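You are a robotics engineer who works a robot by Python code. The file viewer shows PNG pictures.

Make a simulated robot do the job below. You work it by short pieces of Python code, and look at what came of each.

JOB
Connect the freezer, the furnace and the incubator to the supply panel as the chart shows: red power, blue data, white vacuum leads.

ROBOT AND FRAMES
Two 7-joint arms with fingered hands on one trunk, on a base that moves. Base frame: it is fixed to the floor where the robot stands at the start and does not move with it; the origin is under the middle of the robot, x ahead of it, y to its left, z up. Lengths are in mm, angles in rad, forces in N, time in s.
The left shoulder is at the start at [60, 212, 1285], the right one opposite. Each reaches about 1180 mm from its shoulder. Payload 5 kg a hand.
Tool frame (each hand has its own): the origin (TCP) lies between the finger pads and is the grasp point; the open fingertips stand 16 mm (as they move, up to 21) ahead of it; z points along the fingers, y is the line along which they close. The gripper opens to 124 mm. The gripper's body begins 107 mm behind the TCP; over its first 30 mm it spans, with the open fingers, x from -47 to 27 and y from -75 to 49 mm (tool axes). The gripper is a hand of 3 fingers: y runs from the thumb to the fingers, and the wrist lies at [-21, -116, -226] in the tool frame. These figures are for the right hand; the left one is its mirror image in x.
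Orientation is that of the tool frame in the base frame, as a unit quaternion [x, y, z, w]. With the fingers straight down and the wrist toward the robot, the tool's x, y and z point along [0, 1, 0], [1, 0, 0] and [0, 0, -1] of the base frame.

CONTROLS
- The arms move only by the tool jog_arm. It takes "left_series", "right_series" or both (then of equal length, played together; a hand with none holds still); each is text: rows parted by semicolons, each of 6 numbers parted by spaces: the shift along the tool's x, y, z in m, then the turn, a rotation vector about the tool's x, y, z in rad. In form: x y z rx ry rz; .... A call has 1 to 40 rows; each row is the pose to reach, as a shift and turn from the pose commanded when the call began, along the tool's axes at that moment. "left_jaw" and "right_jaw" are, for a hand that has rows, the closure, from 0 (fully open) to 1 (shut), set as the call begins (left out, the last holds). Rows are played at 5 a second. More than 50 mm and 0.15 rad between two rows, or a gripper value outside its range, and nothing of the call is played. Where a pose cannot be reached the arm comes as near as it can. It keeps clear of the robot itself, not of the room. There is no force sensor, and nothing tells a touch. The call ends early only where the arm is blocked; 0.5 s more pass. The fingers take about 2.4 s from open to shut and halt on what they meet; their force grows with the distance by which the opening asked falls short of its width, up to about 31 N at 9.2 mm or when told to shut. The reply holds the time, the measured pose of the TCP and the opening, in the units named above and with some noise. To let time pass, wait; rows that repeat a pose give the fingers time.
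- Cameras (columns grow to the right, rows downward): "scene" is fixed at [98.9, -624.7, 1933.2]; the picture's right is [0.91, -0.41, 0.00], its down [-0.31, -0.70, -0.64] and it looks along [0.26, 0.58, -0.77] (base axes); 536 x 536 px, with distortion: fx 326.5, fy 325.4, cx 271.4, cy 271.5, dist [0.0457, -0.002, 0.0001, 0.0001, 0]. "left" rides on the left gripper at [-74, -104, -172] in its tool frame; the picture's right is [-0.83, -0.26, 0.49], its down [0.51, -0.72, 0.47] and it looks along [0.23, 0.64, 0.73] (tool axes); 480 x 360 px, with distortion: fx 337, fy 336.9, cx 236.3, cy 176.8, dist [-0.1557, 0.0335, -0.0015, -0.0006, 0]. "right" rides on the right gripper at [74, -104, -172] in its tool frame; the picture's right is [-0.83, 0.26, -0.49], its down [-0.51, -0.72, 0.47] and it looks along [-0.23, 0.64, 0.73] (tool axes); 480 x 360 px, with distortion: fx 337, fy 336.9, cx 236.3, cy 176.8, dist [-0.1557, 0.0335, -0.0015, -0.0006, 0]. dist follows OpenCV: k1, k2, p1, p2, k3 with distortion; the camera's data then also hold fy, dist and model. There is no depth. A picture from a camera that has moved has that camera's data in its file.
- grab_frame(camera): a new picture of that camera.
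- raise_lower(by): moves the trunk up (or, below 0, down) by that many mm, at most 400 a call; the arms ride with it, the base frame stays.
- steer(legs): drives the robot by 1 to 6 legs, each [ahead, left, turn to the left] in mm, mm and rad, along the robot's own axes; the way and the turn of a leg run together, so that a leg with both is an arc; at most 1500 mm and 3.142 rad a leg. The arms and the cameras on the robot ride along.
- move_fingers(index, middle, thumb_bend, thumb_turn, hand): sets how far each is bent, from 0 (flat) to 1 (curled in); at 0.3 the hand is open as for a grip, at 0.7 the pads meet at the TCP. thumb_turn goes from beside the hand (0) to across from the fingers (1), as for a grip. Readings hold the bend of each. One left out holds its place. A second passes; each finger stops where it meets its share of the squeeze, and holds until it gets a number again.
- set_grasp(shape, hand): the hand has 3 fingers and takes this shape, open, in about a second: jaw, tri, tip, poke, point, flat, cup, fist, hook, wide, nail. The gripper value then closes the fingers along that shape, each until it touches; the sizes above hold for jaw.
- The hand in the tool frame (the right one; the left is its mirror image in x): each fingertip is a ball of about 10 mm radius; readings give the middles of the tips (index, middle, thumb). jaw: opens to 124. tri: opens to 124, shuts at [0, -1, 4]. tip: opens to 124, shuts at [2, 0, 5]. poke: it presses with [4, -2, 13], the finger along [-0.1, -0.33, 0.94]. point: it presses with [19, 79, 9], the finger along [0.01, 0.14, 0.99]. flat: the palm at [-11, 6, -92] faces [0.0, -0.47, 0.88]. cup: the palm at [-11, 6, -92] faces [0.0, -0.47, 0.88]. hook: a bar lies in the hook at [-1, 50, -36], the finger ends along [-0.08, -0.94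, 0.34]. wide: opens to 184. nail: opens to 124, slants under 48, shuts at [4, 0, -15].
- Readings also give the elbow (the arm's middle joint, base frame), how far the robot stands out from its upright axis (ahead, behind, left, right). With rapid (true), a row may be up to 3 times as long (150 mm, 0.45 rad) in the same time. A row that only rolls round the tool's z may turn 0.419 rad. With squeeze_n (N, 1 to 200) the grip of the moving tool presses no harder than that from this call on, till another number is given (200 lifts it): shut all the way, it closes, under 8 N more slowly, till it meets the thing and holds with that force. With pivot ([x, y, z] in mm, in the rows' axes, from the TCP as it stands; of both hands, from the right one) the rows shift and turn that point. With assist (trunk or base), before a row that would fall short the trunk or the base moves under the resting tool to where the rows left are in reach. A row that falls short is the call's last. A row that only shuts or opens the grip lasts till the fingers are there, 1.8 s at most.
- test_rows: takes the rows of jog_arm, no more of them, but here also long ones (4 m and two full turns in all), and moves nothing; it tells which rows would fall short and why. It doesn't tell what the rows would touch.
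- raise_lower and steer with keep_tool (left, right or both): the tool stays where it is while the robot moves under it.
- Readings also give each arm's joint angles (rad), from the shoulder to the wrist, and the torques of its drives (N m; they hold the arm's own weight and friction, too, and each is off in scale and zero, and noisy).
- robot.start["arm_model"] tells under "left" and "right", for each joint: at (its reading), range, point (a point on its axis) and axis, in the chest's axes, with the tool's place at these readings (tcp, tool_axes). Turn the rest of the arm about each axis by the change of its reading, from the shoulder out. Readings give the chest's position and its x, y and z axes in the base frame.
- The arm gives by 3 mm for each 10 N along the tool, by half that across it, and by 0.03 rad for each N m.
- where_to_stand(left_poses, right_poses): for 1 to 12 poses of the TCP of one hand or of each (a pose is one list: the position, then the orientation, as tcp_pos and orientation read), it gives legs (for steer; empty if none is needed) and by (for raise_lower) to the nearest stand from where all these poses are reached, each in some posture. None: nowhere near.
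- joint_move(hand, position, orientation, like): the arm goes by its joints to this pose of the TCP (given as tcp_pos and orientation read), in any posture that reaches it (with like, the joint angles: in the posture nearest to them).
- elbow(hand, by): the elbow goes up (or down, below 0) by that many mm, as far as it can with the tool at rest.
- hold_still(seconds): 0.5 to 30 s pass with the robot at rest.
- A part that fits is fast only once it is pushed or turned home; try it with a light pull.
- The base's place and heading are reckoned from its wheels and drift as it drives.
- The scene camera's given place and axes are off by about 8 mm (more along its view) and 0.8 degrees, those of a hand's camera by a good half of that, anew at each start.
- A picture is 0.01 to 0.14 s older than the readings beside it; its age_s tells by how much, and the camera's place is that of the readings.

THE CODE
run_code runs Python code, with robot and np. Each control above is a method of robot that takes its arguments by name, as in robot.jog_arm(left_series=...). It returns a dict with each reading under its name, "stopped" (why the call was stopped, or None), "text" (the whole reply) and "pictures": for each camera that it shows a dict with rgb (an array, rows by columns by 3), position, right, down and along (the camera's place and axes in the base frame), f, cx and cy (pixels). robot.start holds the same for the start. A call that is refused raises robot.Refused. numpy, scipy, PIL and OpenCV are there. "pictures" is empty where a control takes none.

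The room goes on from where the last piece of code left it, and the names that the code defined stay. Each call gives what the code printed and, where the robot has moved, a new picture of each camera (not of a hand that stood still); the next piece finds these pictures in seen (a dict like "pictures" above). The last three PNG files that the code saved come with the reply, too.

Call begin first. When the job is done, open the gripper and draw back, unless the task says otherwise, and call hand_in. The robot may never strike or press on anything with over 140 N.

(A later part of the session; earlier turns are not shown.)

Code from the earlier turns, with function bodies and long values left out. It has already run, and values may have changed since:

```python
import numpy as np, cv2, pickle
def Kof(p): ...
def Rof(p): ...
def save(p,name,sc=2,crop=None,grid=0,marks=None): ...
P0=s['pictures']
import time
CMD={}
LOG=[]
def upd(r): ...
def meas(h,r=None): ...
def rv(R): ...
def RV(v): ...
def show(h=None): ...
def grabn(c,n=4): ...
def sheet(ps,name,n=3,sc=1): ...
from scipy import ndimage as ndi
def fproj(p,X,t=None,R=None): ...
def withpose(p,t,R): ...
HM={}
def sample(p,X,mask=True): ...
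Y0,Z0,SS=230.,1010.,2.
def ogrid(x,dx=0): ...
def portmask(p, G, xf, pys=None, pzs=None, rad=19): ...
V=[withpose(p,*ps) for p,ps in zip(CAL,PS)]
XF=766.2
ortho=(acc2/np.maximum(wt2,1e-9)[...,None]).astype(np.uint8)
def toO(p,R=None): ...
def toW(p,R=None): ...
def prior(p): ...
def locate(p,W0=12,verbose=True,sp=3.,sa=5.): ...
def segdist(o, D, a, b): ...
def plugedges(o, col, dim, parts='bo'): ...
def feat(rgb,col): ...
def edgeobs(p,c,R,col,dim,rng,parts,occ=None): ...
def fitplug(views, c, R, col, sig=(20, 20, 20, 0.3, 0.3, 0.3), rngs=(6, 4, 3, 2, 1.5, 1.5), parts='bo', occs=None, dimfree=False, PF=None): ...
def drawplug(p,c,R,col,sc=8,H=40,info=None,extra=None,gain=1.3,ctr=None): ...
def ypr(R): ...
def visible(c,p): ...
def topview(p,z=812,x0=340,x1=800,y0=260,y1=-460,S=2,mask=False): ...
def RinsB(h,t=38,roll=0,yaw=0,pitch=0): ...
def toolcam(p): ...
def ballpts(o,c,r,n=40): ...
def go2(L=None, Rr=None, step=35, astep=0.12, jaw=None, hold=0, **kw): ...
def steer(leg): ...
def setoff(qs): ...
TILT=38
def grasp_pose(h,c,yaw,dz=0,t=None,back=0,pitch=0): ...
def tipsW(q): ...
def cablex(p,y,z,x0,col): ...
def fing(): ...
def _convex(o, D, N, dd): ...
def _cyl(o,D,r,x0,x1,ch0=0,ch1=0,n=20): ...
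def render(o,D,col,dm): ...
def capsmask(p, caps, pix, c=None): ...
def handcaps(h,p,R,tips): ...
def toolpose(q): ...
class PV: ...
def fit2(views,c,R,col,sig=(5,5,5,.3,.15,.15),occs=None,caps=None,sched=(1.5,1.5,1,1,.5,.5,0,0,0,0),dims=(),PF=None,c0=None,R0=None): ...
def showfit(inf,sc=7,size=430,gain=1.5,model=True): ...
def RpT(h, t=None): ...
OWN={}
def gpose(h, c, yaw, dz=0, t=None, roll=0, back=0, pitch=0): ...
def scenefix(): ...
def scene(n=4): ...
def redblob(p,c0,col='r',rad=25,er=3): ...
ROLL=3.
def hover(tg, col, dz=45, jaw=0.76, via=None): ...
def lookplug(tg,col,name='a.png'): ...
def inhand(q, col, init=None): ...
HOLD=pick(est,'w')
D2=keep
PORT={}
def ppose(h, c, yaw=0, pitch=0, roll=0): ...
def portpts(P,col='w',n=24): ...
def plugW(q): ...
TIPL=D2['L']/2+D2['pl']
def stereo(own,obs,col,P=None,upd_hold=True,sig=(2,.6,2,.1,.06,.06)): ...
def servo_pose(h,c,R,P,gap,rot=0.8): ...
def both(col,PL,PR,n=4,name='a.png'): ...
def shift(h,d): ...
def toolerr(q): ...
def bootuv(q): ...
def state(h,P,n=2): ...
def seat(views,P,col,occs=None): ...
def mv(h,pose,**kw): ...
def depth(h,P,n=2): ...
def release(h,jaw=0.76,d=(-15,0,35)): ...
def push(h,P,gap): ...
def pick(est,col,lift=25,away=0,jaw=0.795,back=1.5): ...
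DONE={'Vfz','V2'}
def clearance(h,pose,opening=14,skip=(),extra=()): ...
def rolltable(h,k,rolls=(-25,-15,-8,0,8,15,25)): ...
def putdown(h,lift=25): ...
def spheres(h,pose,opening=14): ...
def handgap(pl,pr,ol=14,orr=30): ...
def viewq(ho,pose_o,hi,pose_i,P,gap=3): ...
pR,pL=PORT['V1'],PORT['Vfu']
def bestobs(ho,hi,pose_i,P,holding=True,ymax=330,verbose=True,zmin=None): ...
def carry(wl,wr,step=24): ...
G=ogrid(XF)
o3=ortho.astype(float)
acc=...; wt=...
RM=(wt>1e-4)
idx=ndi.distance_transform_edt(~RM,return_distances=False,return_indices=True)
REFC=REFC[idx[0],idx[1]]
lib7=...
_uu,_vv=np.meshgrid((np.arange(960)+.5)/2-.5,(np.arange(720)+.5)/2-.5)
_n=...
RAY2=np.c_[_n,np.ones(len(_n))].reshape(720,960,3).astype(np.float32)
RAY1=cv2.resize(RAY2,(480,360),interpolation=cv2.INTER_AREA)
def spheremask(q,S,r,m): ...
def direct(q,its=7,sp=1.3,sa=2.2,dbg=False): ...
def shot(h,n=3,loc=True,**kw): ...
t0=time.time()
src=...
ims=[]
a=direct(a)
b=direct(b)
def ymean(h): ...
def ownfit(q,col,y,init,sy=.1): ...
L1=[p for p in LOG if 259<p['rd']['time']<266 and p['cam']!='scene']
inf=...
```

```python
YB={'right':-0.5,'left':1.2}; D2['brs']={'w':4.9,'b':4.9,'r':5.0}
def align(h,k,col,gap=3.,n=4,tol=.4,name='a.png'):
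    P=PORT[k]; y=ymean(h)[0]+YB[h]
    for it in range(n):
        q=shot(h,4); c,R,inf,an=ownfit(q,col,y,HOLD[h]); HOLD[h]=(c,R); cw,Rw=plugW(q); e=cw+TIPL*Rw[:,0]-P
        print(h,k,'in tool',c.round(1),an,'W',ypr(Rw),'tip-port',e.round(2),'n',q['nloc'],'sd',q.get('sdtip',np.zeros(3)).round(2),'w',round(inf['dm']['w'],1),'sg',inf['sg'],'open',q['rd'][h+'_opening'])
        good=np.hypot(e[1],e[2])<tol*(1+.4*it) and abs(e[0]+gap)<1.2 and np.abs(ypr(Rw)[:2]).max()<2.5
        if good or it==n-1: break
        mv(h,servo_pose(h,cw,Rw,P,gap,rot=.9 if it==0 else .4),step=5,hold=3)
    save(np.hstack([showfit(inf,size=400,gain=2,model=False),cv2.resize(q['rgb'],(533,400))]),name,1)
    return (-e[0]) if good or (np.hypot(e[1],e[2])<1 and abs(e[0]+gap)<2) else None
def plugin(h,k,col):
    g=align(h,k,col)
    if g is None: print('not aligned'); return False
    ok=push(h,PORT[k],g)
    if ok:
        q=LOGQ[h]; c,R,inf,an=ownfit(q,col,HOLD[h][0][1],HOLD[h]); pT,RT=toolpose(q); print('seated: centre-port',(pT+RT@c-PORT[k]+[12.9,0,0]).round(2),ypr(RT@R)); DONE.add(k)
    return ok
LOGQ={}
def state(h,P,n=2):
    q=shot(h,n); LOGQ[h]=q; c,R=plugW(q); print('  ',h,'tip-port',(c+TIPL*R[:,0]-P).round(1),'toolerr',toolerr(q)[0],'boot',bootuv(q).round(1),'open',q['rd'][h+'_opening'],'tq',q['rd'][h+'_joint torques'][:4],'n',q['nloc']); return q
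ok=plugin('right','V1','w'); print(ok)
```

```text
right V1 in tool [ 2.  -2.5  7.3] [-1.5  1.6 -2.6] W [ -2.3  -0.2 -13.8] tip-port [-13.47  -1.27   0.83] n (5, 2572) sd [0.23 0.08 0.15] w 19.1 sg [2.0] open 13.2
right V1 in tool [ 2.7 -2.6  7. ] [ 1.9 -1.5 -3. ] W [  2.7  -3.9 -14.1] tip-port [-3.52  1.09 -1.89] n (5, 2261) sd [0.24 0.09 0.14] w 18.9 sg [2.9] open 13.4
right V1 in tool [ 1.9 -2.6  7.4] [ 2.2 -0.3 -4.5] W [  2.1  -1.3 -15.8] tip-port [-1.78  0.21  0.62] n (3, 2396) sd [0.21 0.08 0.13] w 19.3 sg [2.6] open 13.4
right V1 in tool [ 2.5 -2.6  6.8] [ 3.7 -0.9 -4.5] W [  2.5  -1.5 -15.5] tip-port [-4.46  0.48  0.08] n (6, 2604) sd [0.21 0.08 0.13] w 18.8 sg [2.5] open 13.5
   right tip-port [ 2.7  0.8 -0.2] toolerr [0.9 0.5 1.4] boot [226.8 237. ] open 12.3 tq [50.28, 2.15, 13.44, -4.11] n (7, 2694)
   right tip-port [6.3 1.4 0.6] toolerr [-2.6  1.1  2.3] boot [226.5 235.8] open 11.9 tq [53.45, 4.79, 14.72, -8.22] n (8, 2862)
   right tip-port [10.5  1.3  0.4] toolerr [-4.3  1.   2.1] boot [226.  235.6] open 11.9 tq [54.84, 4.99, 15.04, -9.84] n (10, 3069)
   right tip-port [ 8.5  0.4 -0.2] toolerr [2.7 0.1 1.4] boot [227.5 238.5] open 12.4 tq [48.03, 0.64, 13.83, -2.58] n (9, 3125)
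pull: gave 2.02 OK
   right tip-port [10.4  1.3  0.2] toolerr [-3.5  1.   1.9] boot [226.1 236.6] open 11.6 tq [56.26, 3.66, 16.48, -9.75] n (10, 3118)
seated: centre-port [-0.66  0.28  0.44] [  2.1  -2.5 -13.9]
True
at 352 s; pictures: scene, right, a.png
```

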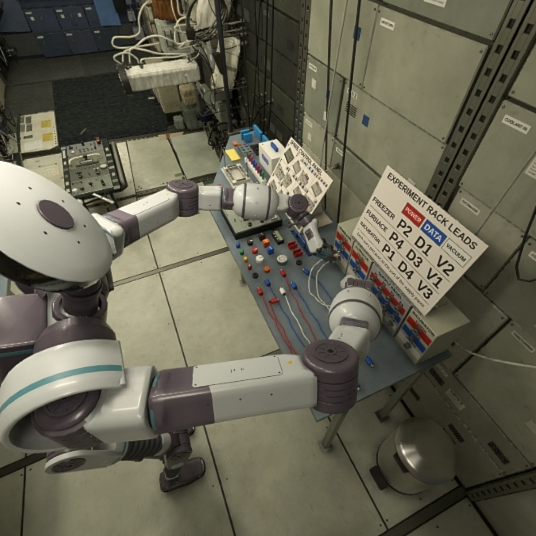

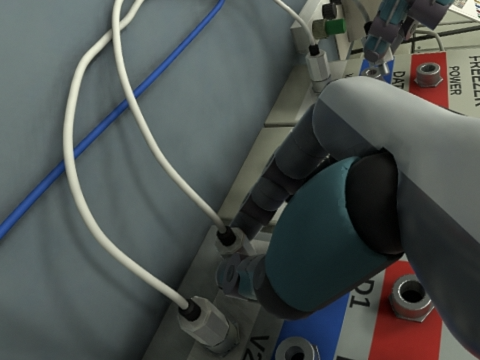

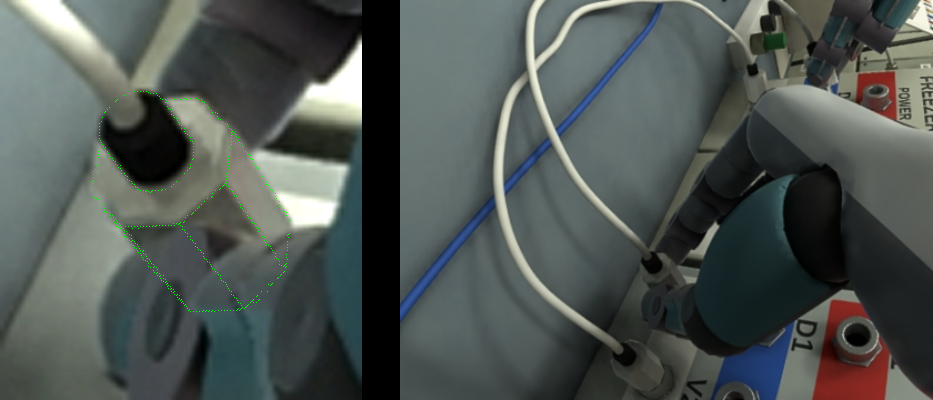

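```python
release('right',jaw=0.785)
mv('right',ppose('right',(700,-200,910),0),step=25,hold=1)
def prefit(h,col,n=4):
    y=ymean(h)[0]+YB[h]; q=shot(h,n,loc=False); c,R,inf,an=ownfit(q,col,y,HOLD[h]); c,R,inf,an=ownfit(q,col,y,(c,R)); HOLD[h]=(c,R); BOOT[h]=bootuv(q)
    print(h,'prefit',c.round(1),an,'w',round(inf['dm']['w'],1),'sg',inf['sg'],'boot',BOOT[h].round(1),'ys',np.round(ymean(h)[1],1)); return showfit(inf,size=400,gain=1.8,model=False)
BOOT={}
mv('left',ppose('left',(650,60,900),0),step=20,hold=2)
save(prefit('left','w'),'b.png',1)
def trackfit(q,col,y,init):
    h=q['cam']; p=toolcam(q)
    c,R,inf=fit2([p],init[0],init[1],col,sig=(.5,.05,.5,.02,.004,.004),occs=[OWN[h]],dims=('w','br','bl'),sched=(1,.5,0,0,0))
    return c,R,inf,ypr(init[1].T@R)
def align(h,k,col,gap=3.,n=4,tol=.45,name='a.png'):
    P=PORT[k]; H0=HOLD[h]
    for it in range(n):
        q=shot(h,4); db=bootuv(q)-BOOT[h]
        c,R,inf,an=trackfit(q,col,H0[0][1],H0) if np.linalg.norm(db)<1.5 else ownfit(q,col,ymean(h)[0]+YB[h],H0)
        HOLD[h]=(c,R); cw,Rw=plugW(q); e=cw+TIPL*Rw[:,0]-P
        print(h,k,'in tool',c.round(1),an,'boot moved',db.round(1),'W',ypr(Rw),'tip-port',e.round(2),'n',q['nloc'],'sd',q.get('sdtip',np.zeros(3)).round(2),'sg',inf['sg'],'open',q['rd'][h+'_opening'])
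        good=np.hypot(e[1],e[2])<tol*(1+.3*it) and abs(e[0]+gap)<1.5 and np.abs(ypr(Rw)[:2]).max()<2.5
        if good or it==n-1: break
        f=1 if it==0 else .75
        mv(h,servo_pose(h,cw-(1-f)*(e+[gap,0,0]),Rw,P,gap,rot=.9 if it==0 else .3),step=5,hold=3)
    save(np.hstack([showfit(inf,size=400,gain=2,model=False),cv2.resize(q['rgb'],(533,400))]),name,1)
    return (-e[0]) if good or (np.hypot(e[1],e[2])<1 and abs(e[0]+gap)<2) else None
go2([ppose('left',(695,pL[1],875),0),ppose('left',pL-[TIPL+10,0,0],0)],None,step=18,hold=3)
print(handgap(CMD['left'],CMD['right']))
ok=plugin('left','Vfu','w'); print(ok)
```

```text
left prefit [-2.4 -0.5  5.7] [3.5 1.1 1.3] w 19.2 sg [2.3] boot [245.  234.9] ys [-0.8 -2.1 -1.9 -1.7 -1.4 -1.5]
120.0
left Vfu in tool [-2.2 -0.5  6.2] [-0.3  0.2  0.1] boot moved [-0.1  0.9] W [-0.4  0.1 -0.1] tip-port [-10.17   0.54  -0.1 ] n (1, 2325) sd [0.21 0.13 0.16] sg [2.0] open 13.1
left Vfu in tool [-2.2 -0.5  6.1] [-0.3  0.3 -0. ] boot moved [-0.1  0.9] W [ 0.1  0.2 -0.2] tip-port [-2.48 -0.29  0.17] n (2, 2610) sd [0.19 0.1  0.13] sg [2.0] open 13.1
   left tip-port [2.6 1.5 0.4] toolerr [-1.5  2.1  0.3] boot [244.7 237.8] open 11.6 tq [45.51, 0.77, 18.54, 1.86] n (9, 3110)
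   left tip-port [6.3 1.  0.6] toolerr [-4.7  1.7  0.6] boot [245.3 236.6] open 11.6 tq [47.71, 1.92, 18.79, -1.03] n (14, 3280)
   left tip-port [11.3  0.   1.1] toolerr [-5.8  0.7  1.2] boot [246.1 234.5] open 11.6 tq [50.1, 3.91, 19.15, -3.46] n (15, 3424)
   left tip-port [9.9 0.4 0.3] toolerr [1.8 1.  0.2] boot [244.8 235.9] open 11.3 tq [43.01, 3.27, 16.8, 3.03] n (13, 3325)
pull: gave 1.39 OK
   left tip-port [11.2 -0.   0.8] toolerr [-4.9  0.6  0.8] boot [246.  234.6] open 11.4 tq [49.44, 3.14, 18.89, -1.35] n (14, 3388)
seated: centre-port [-0.8   0.02  0.63] [-2.2 -1.6 -0.5]
True
at 372 s; pictures: scene, right, left, b.png, a.png
```

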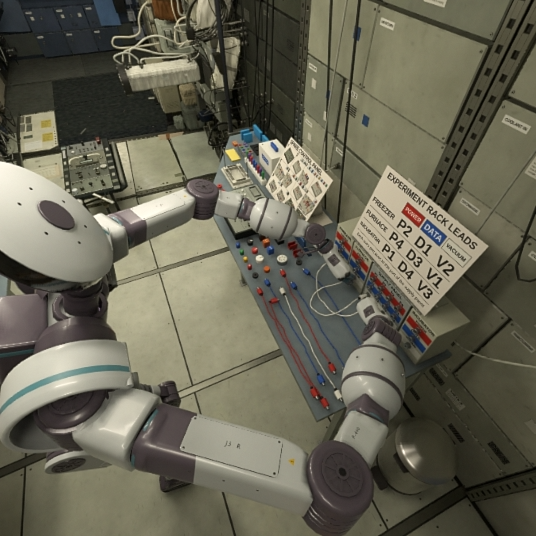

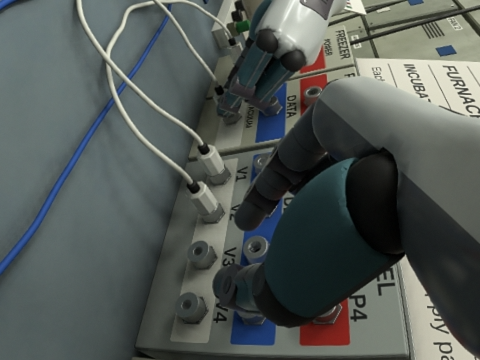

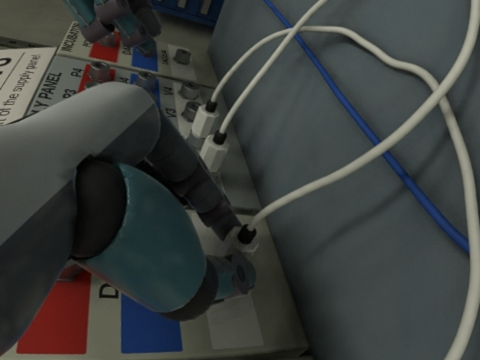

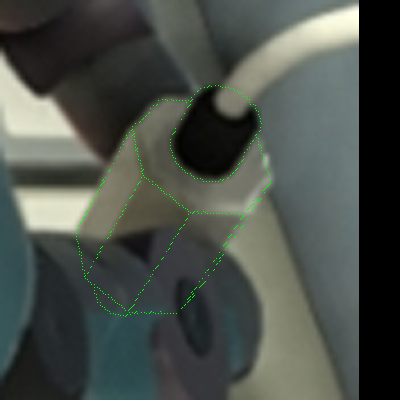

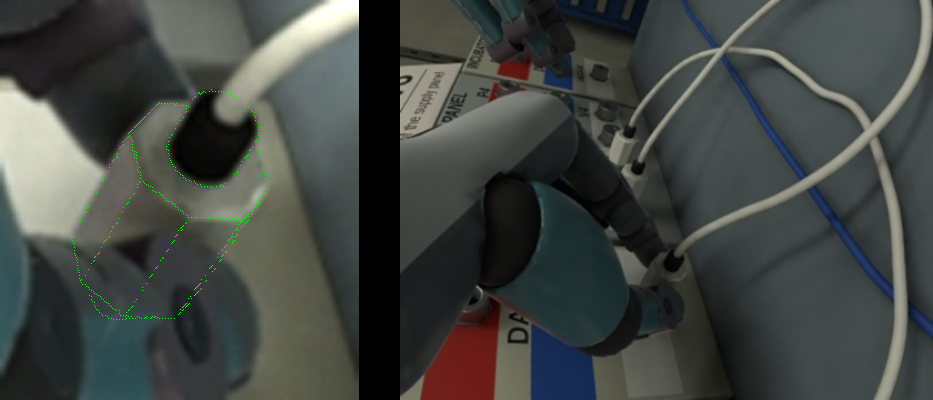

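```python
release('left')
a=shot('left',4); b=shot('right',4); ims=[]
for k in ['Vfu','V1','V2']:
    vs=[q for q in (a,b) if visible(PORT[k]-[15,0,0],q)]
    if vs: print(k,len(vs),end=' '); c,R,inf=seat(vs,PORT[k],'w'); ims.append(showfit(inf,size=250,gain=1.8,model=False))
save(np.hstack(ims),'b.png',1)
go2([gpose('left',(600,170,980),60)],[gpose('right',(600,-400,1000),-60)],hold=2); show()
sc=scene(3); save(topview(sc,808),'a.png',1)
```

```text
Vfu 1 seat: body front - port [-0.93  0.5   0.24] ypr [ 1.7 -0.8 -1.4] [3.4]
V1 1 seat: body front - port [-0.61 -0.19  0.33] ypr [  0.3   0.1 -11.1] [6.3]
V2 2 seat: body front - port [-0.46 -0.46  0.37] ypr [ 0.1  1.  -2.9] [4.7, 5.5]
left pos [600.  167.4 983.6] err [-0.29  -0.438 -0.325] aerr [ 0.    -0.002 -0.002] open 28.6 q [1.178, 0.705, -0.785, 1.906, 0.326, -1.414, 0.042] elbow [143.6, 419.5, 1036.2]
right pos [ 600.  -397.9 1003.8] err [-0.338 -0.048 -0.239] aerr [ 0.005 -0.002 -0.005] open 27.7 q [1.838, 1.004, -1.618, 1.909, 0.586, -1.114, 0.436] elbow [142.4, -676.3, 1251.5]
t 381.1 chest [-160.6, -79.4, 1296.6] base [-200.4, -78.7, 0.005]
at 381 s; pictures: scene, right, left, b.png, a.png
```

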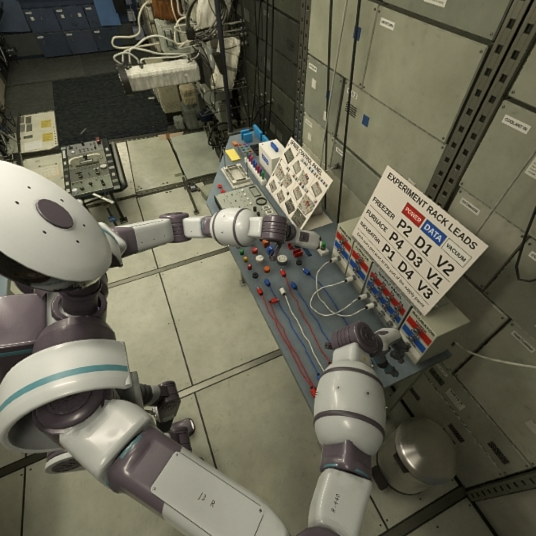

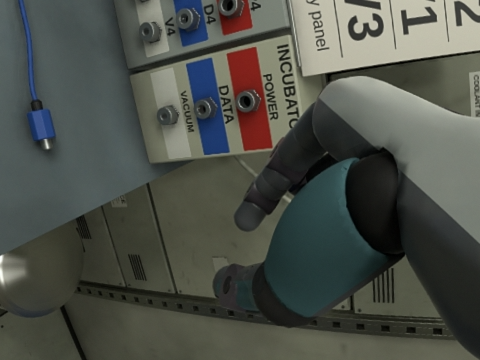

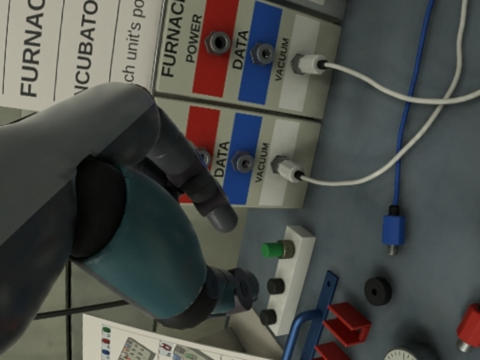

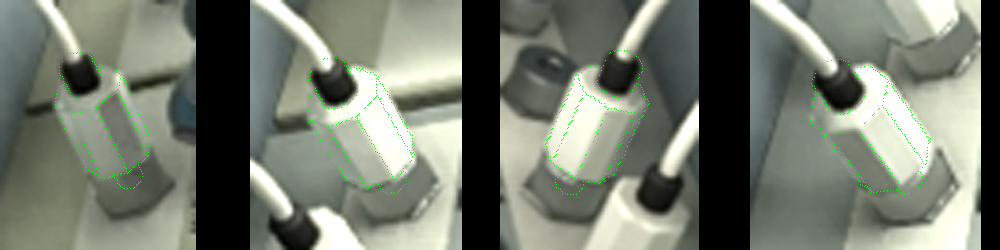

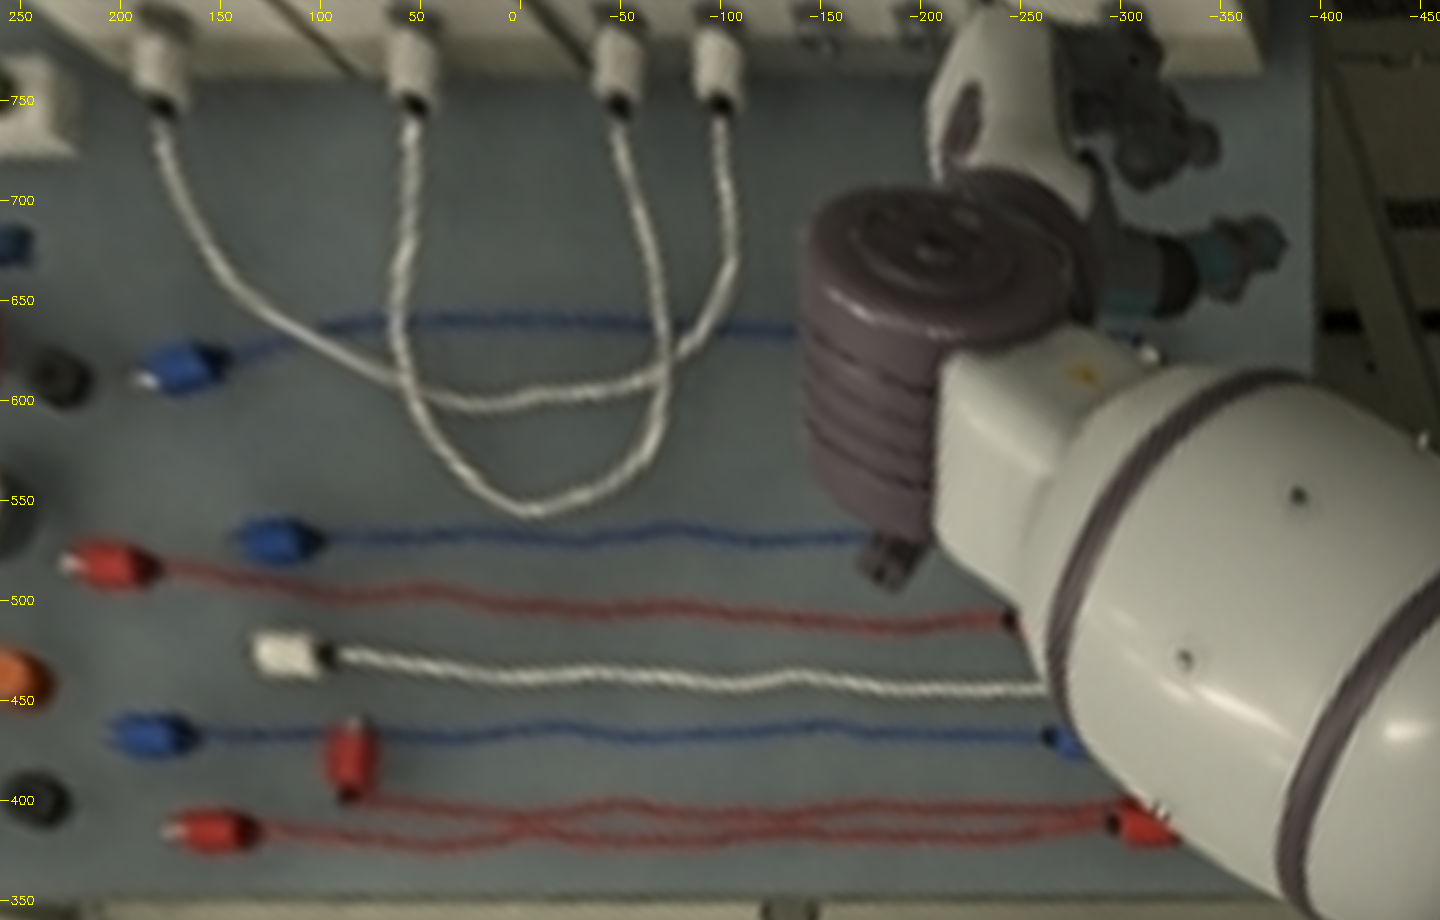

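```python
est=hover({'left':(616,168,102),'right':(622,-295,-90)},'b',via={'left':[gpose('left',(610,168,920),100)],'right':[gpose('right',(620,-300,920),-90)]}); show()
```

```text
left plug [616.3 166.3 810.3] ypr [107.3  -0.8   1.2] sg [2.5] nloc (30, 7043) tool-cmd [ 0.2 -0.1 -0.2]
right plug [ 621.9 -296.4  810.3] ypr [-91.6   0.6   0.4] sg [3.3] nloc (18, 6419) tool-cmd [0.6 0.3 0.4]
left pos [619.  165.6 860.1] err [ 1.549 -0.561  0.738] aerr [-0.005  0.001 -0.001] open 28.6 q [1.154, 0.419, -0.853, 1.532, -0.129, -1.735, 0.565] elbow [186.0, 303.9, 977.9]
right pos [ 622.9 -291.8  858.5] err [-0.421  1.263 -0.985] aerr [ 0.002 -0.002  0.002] open 29.1 q [1.665, 0.585, -1.663, 1.597, 0.387, -1.538, 0.983] elbow [257.1, -522.2, 1158.7]
t 384.4 chest [-160.1, -78.8, 1294.8] base [-200.4, -78.7, 0.005]
at 384 s; pictures: scene, right, left, a.png
```

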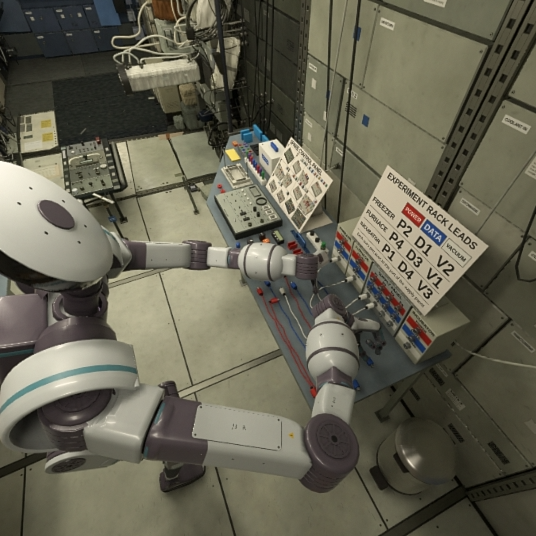

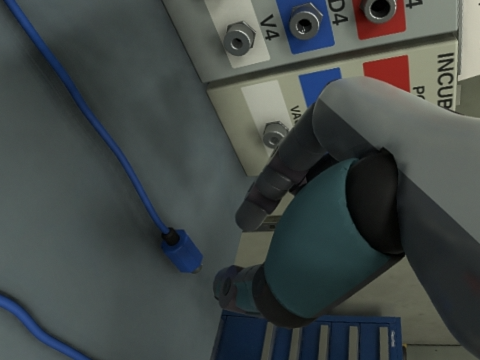

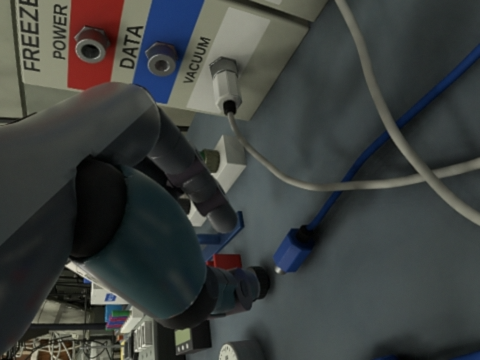

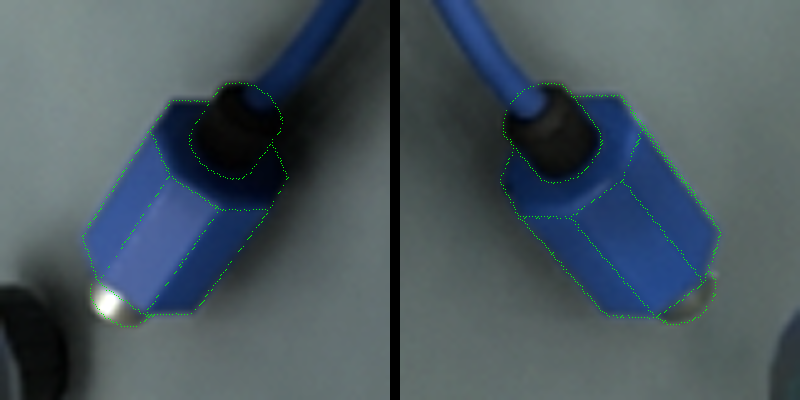

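```python
r=upd(robot.elbow(hand='left',by=130)); show('left')
pick(est,'b',lift=22,jaw=0.78)
```

```text
left pos [618.7 165.5 860.2] err [ 1.249 -0.661  0.838] aerr [-0.002 -0.002 -0.002] open 28.6 q [1.522, 0.567, -1.431, 1.534, 0.302, -1.703, 0.949] elbow [240.1, 362.3, 1109.0]
t 385.9 chest [-159.9, -80.8, 1294.5] base [-200.4, -78.8, 0.005]
left before closing: err [-0.   2.   1.2] open 26.7
right before closing: err [-0.1 -0.2 -0.3] open 27.6
left open 11.2 [-1.9, 14.8, 4.5] [1.6, -16.9, 3.2] [0.65, 1.0, 0.66, 1.0]
right open 12.4 [2.5, 15.7, 4.6] [-2.4, -15.8, 3.7] [0.65, 1.0, 0.66, 1.0]
left in hand [-1.6 -1.2  5.6] ypr [-1.5  0.7  0. ] tips in plug [[-0.8, -16.7, 0.8], [1.4, 18.0, 2.4]] open 11.4 sg [1.6]
right in hand [ 1.  -0.6  8.6] ypr [0.6 1.5 1.3] tips in plug [[-3.9, 16.7, 1.7], [-2.0, -16.2, 5.3]] open 11.7 sg [1.7]
at 393 s; pictures: scene, right, left, b.png
```

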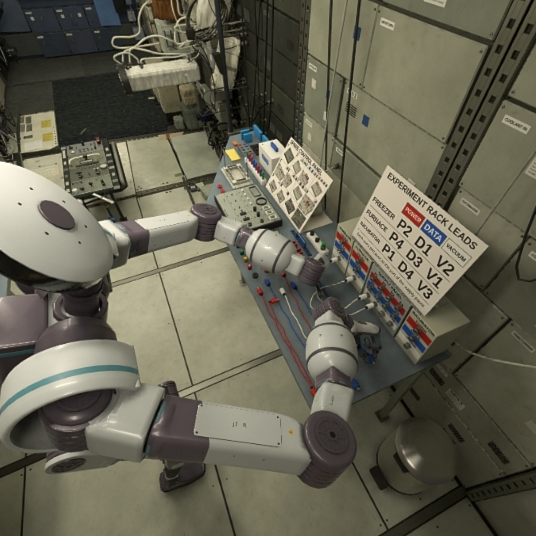

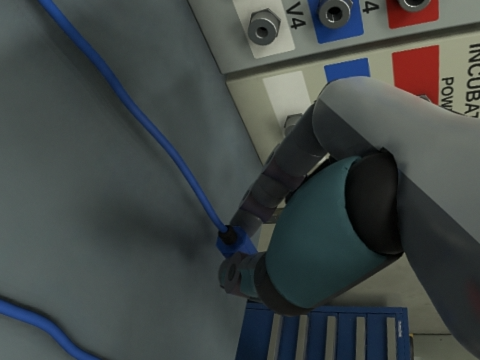

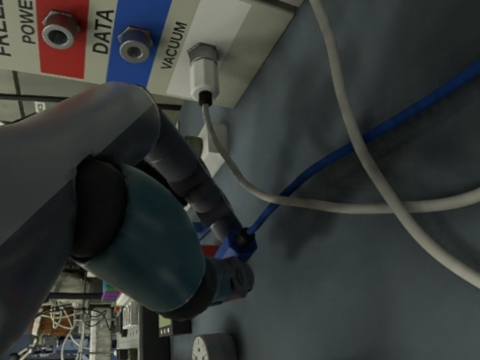

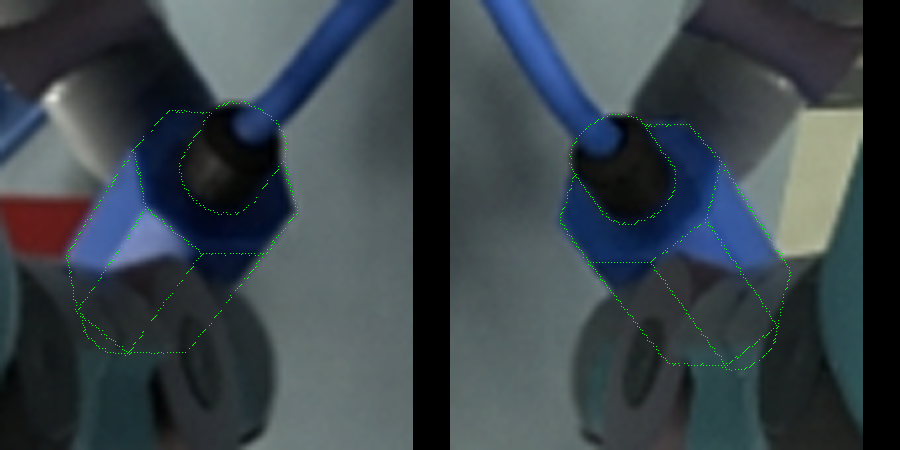

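```python
im=np.hstack([prefit('left','b'),prefit('right','b')])
go2([ppose('left',(570,163,838),100),ppose('left',(465,160,842),90)],[ppose('right',(570,-294,838),-90),ppose('right',(465,-296,842),-90)],step=12,hold=3); fing()
a=shot('left',2); b=shot('right',2); sheet([a,b],'a.png',2,1.5); save(scene(2),'b.png',5,(230,230,430,430))
```

```text
left prefit [-1.  -0.6  6.8] [-0.6  1.  -0.4] w 19.6 sg [1.8] boot [244.7 238.5] ys [-1.8]
right prefit [ 1.6 -0.7  7.9] [ 2.6 -0.   1.8] w 19.2 sg [1.6] boot [228.4 235.8] ys [-0.2]
left open 11.5 [-2.7, 15.5, 4.9] [1.9, -19.0, 4.1] [0.65, 1.0, 0.65, 1.0]
right open 11.7 [3.6, 16.1, 5.2] [-1.0, -16.6, 2.9] [0.65, 1.0, 0.67, 1.0]
at 398 s; pictures: scene, right, left, a.png, b.png
```

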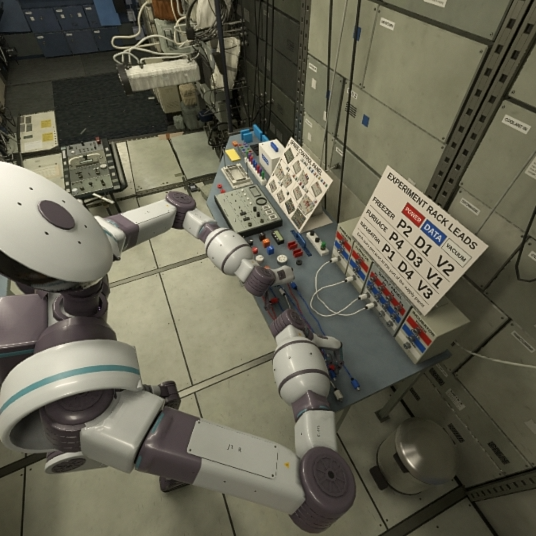

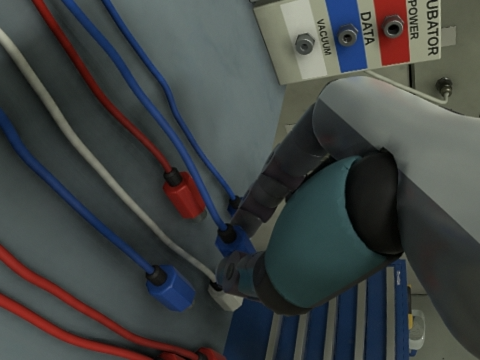

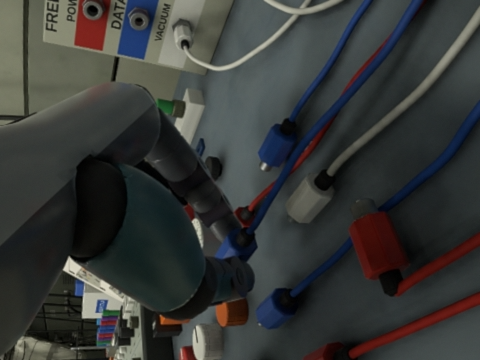

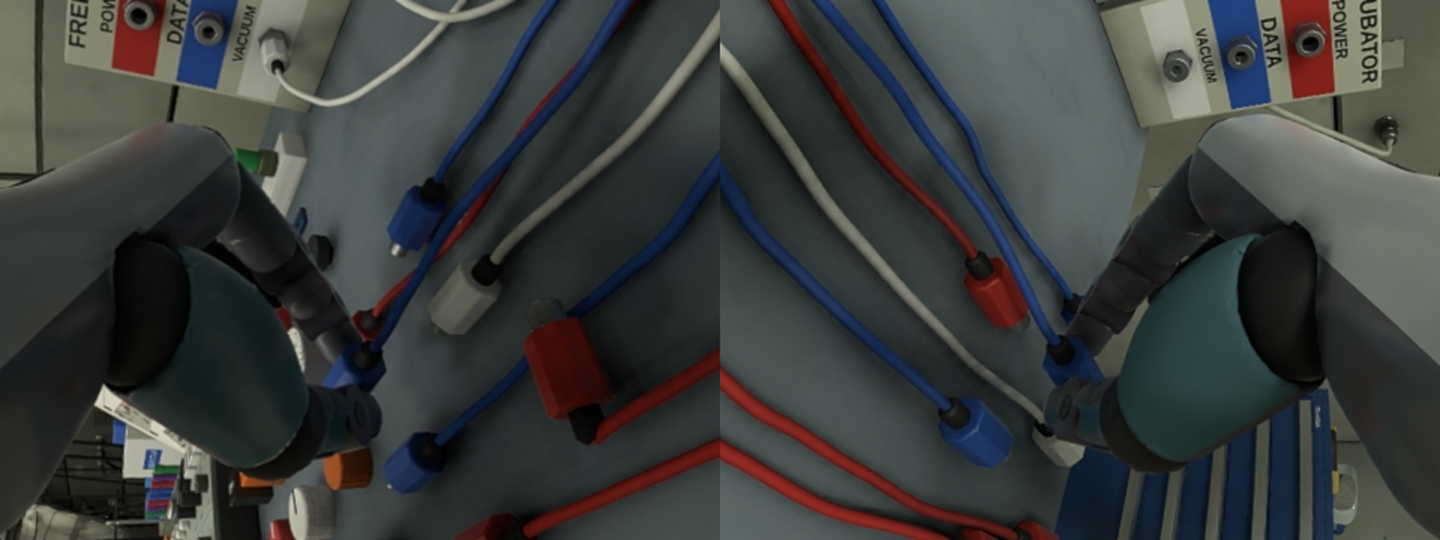

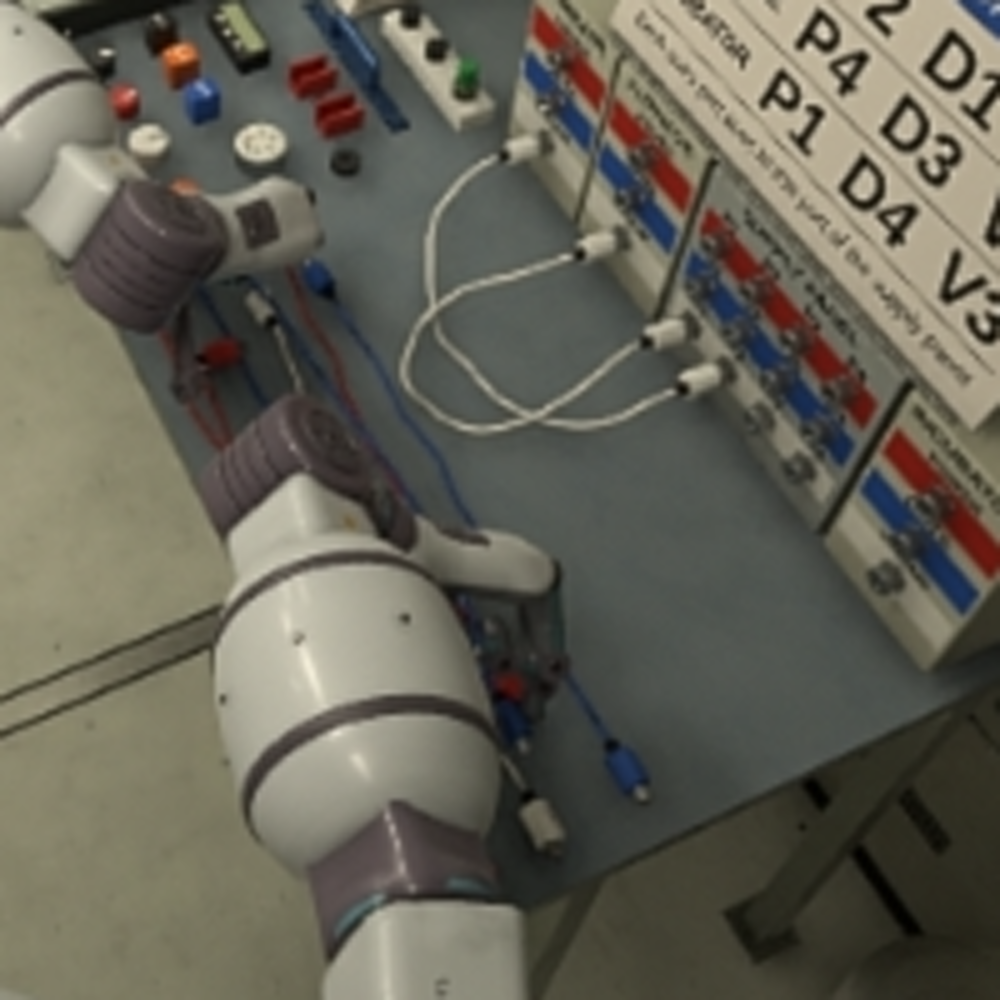

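```python
pL,pR=PORT['Dfz'],PORT['D1']
wl=[ppose('left',(470,155,930),88),ppose('left',(570,146,1010),40),ppose('left',(680,146,985),0),ppose('left',(690,146,925),0)]
wr=[ppose('right',(470,-285,930),-88),ppose('right',(570,-190,1010),-45),ppose('right',(680,-72,985),0),ppose('right',(690,-72,925),0)]
if carry(wl,wr):
    im=np.hstack([prefit('left','b'),prefit('right','b')]); save(im,'b.png',1)
    go2([ppose('left',pL-[TIPL+12,0,0],0)],[ppose('right',pR-[TIPL+12,0,0],0)],step=15,hold=3); fing(); print(handgap(CMD['left'],CMD['right']))
    H0=dict(HOLD); o,a,b=both('b',pL,pR); H1=dict(HOLD); HOLD.update(H0)
```

```text
left prefit [-2.2 -0.6  6.5] [1.6 0.1 0.3] w 19.1 sg [1.5] boot [244.4 236.6] ys [-2.4 -1.8]
right prefit [ 2.3 -1.4  8.7] [ 1.9 -0.4 -2.9] w 19.3 sg [1.5] boot [226.9 236.8] ys [-1.6 -0.2]
left open 9.9 [-1.8, 13.8, 5.0] [1.6, -18.9, 3.6] [0.65, 1.0, 0.66, 1.0]
right open 12.5 [4.2, 14.6, 5.2] [0.4, -18.2, 4.1] [0.66, 1.0, 0.66, 1.0]
106.0
left in tool [-1.76 -0.84  6.01] turn [-2.1  0.3 -0.4] ypr W [-1.9  0.3 -0.2] tip-port [-11.26  -0.24   0.32] sg [1.5, 3.1] nloc [(20, 4633), (17, 4777)]
right in tool [ 2.41 -1.75  8.31] turn [-0.6  0.1  0.8] ypr W [-0.8  0.2  0.6] tip-port [-10.26  -0.81   1.67] sg [1.5, 1.5] nloc [(17, 4777), (20, 4633)]
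at 409 s; pictures: scene, right, left, b.png, a.png
```

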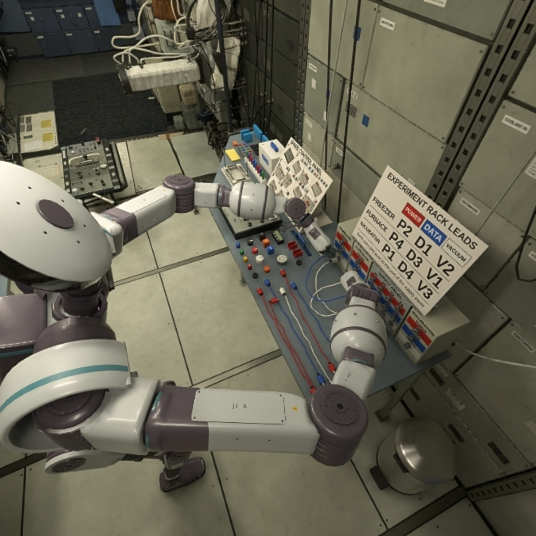

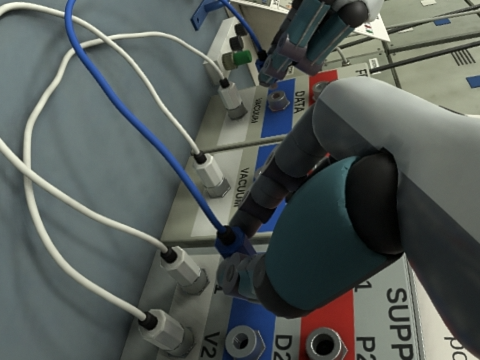

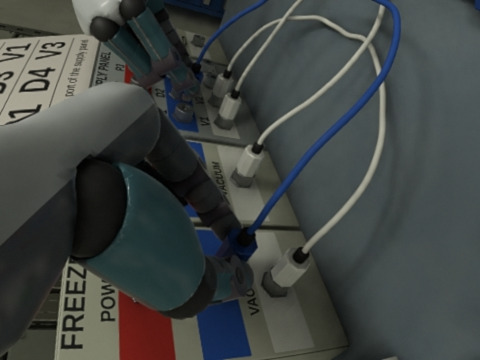

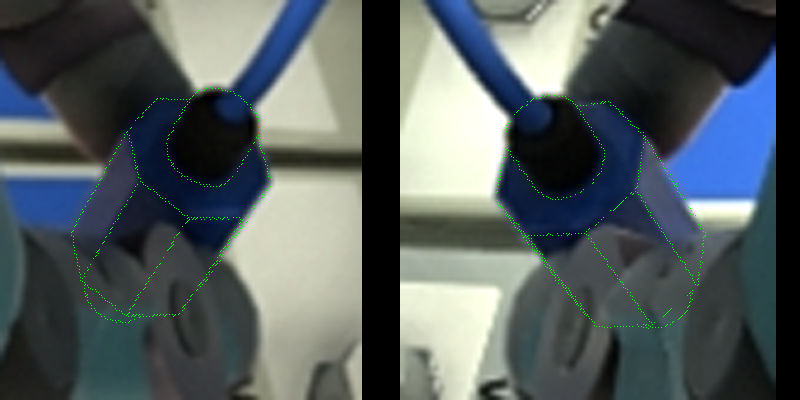

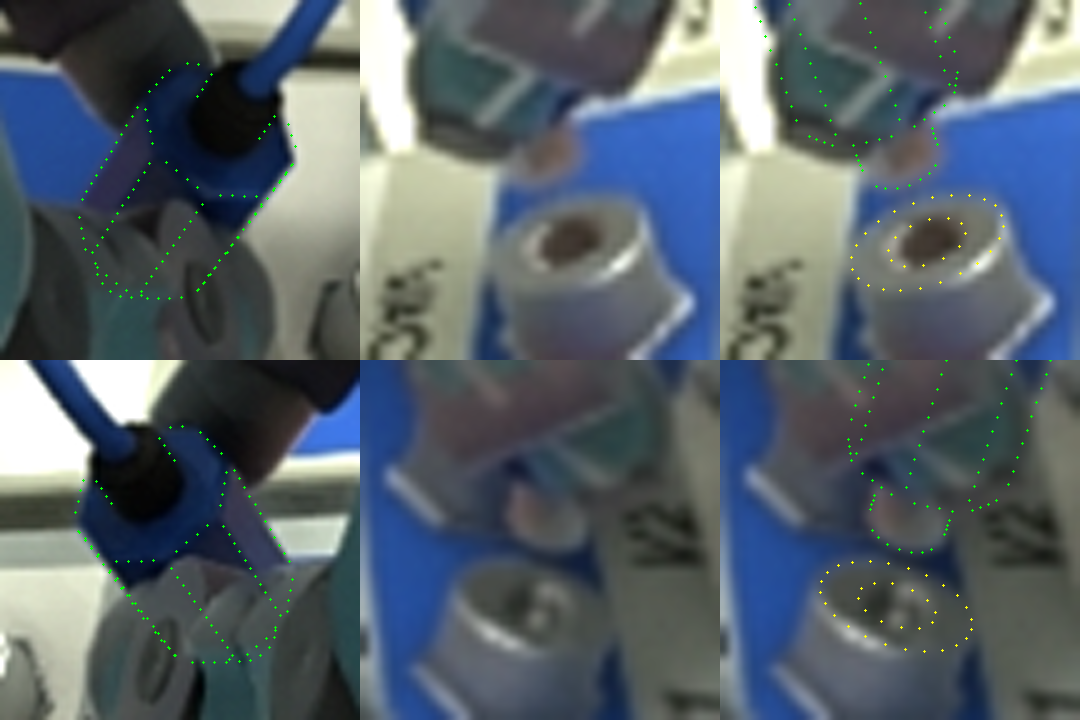

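```python
HOLD.update(H1); BOOT['left']=bootuv(a); BOOT['right']=bootuv(b)
ok1=plugin('left','Dfz','b'); print(ok1)
if ok1:
    release('left')
    ok2=plugin('right','D1','b'); print(ok2)
```

```text
left Dfz in tool [-1.7 -0.8  6.1] [-0.   0.1  1.1] boot moved [-0.   0.2] W [-2.4  0.4  0.9] tip-port [-11.18  -0.52   0.67] n (17, 4675) sd [0.1  0.08 0.1 ] sg [1.5] open 9.9
left Dfz in tool [-1.7 -0.8  6.2] [-0.1  0.1  0.9] boot moved [-0.1  0.3] W [-0.1  0.3  0.4] tip-port [-3.18  0.46  0.48] n (21, 4903) sd [0.1  0.05 0.08] sg [1.5] open 9.8
left Dfz in tool [-1.7 -0.8  6.2] [-0.1  0.1  1. ] boot moved [-0.1  0.4] W [-0.1  0.2  0.4] tip-port [-2.28 -0.02 -0.55] n (22, 4853) sd [0.1  0.05 0.08] sg [1.5] open 9.8
   left tip-port [ 3.   0.4 -0.2] toolerr [0.1 0.9 0.1] boot [243.7 238.9] open 11.5 tq [41.95, 5.27, 18.51, 4.66] n (28, 5080)
   left tip-port [ 6.5  0.1 -0.3] toolerr [-3.4  0.7  0.2] boot [244.  238.4] open 11.2 tq [45.08, 6.29, 19.74, 1.24] n (29, 5164)
   left tip-port [11.5 -0.3 -0.1] toolerr [-4.3  0.2  0.4] boot [244.3 237.7] open 11.3 tq [46.6, 5.63, 19.76, 1.61] n (36, 5450)
   left tip-port [10.1  0.2 -0.8] toolerr [ 3.2  0.7 -0.4] boot [243.4 238.9] open 10.8 tq [39.38, 7.82, 16.38, 6.06] n (35, 5326)
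pull: gave 1.41 OK
   left tip-port [12.  -0.7  0. ] toolerr [-2.9 -0.1  0.5] boot [244.6 237. ] open 11.7 tq [46.42, 7.02, 18.95, 2.52] n (36, 5541)
seated: centre-port [ 0.58 -0.57  0.02] [0.6 0.7 0.4]
True
right D1 in tool [ 1.7 -1.8  8.9] [0.3 0.3 1.1] boot moved [0.3 1.2] W [-0.5  0.5  1.8] tip-port [-9.36 -0.7   1.61] n (16, 4603) sd [0.11 0.08 0.1 ] sg [1.5] open 11.0
right D1 in tool [ 2.1 -2.   8.2] [ 2.9 -0.2 -0. ] boot moved [0.5 1.5] W [ 1.2 -0.1  3. ] tip-port [-4.29  0.78  0.32] n (15, 4662) sd [0.11 0.07 0.09] sg [1.6] open 11.0
right D1 in tool [ 1.6 -1.8  9. ] [0.4 0.4 1. ] boot moved [0.3 1.3] W [-0.5  0.2  1.9] tip-port [-2.25 -0.53 -0.24] n (16, 4753) sd [0.1  0.06 0.09] sg [1.5] open 11.0
   right tip-port [ 3.  -0.9 -0.4] toolerr [ 0.7 -0.3  1.1] boot [228.2 237.2] open 10.9 tq [48.19, 3.46, 16.2, -0.03] n (19, 5154)
   right tip-port [ 7.1 -0.4  0.4] toolerr [-2.2  0.2  1.9] boot [227.9 236.5] open 10.9 tq [51.76, 4.8, 18.11, -3.6] n (23, 5617)
   right tip-port [11.7 -0.2 -0.2] toolerr [-3.5  0.3  1.4] boot [227.6 236.8] open 11.2 tq [53.16, 4.6, 18.29, -3.92] n (29, 6084)
   right tip-port [10.  -1.1 -1. ] toolerr [ 3.7 -0.5  0.4] boot [229.  238.7] open 11.4 tq [47.05, 3.26, 15.34, 2.12] n (28, 5877)
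pull: gave 1.71 OK
   right tip-port [11.5 -0.1 -0.4] toolerr [-2.7  0.5  1.2] boot [227.9 238.3] open 12.7 tq [54.18, 4.52, 19.48, -3.06] n (26, 6083)
seated: centre-port [ 0.9  0.1 -0.1] [ 0.6 -2.   0.4]
True
at 439 s; pictures: scene, right, left, a.png
```

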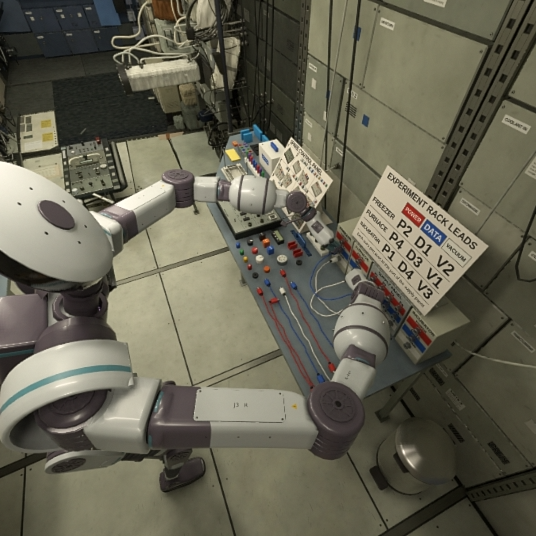

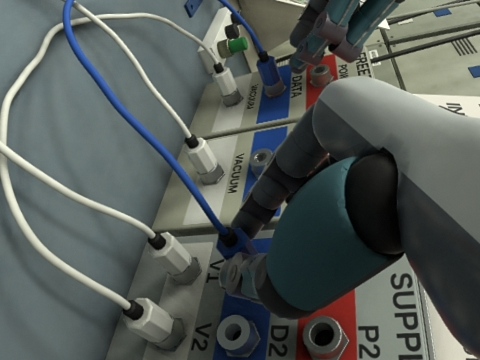

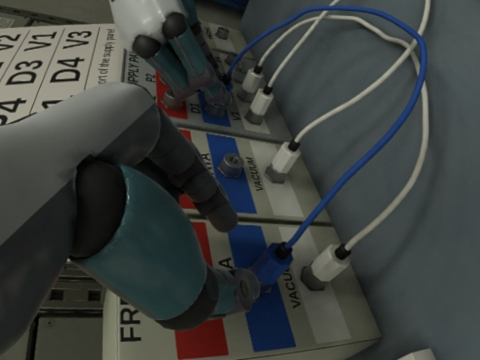

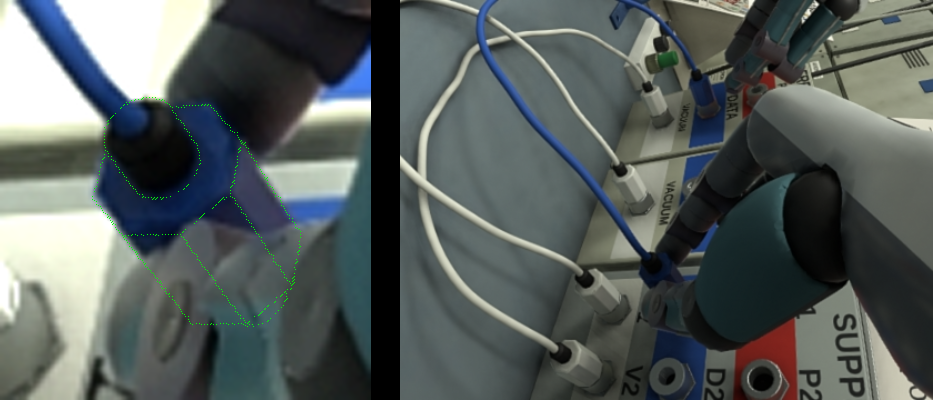

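```python
release('right')
def seats(ks,col,name='b.png'):
    a=shot('left',3); b=shot('right',3); ims=[]
    for k in ks:
        vs=[q for q in (a,b) if visible(PORT[k]-[15,0,0],q)]
        if vs: print(k,len(vs),end=' '); c,R,inf=seat(vs,PORT[k],col); ims.append(showfit(inf,size=300,gain=1.8,model=False))
    if ims: save(np.hstack(ims),name,1)
seats(['Dfz','D1'],'b')
est=hover({'left':(472,112,90),'right':(457,-356,-90)},'w',via={'left':[gpose('left',(620,146,990),20),gpose('left',(490,115,930),90)],'right':[gpose('right',(620,-200,990),-20),gpose('right',(480,-350,930),-90)]}); show()
```

```text
Dfz 1 seat: body front - port [0.34 0.09 0.22] ypr [-0.2  0.5 -1.6] [2.5]
D1 1 seat: body front - port [-0.5  -0.4  -0.29] ypr [-0.3 -2.2  3.5] [2.4]
left plug [473.3 111.8 810.3] ypr [87.7 -0.2 -0.2] sg [2.4] nloc (43, 4515) tool-cmd [ 0.6  0.6 -0.3]
right plug [ 459.6 -354.9  809.4] ypr [-92.3   1.1   0.2] sg [5.4] nloc (9, 2224) tool-cmd [1.8 0.1 0.6]
left pos [473.9 110.6 858.1] err [ 0.806  0.613 -1.262] aerr [-0.     0.005 -0.   ] open 28.7 q [1.515, 0.677, -1.576, 1.981, 0.274, -1.827, 1.052] elbow [214.0, 406.0, 1112.6]
right pos [ 459.2 -353.7  859.9] err [0.874 0.376 0.415] aerr [ 0.003 -0.004  0.   ] open 30.7 q [1.63, 0.855, -1.733, 2.061, 0.311, -1.7, 1.126] elbow [177.5, -628.8, 1166.7]
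t 448.9 chest [-159.8, -79.4, 1294.1] base [-200.4, -78.7, 0.005]
at 449 s; pictures: scene, right, left, b.png, a.png
```

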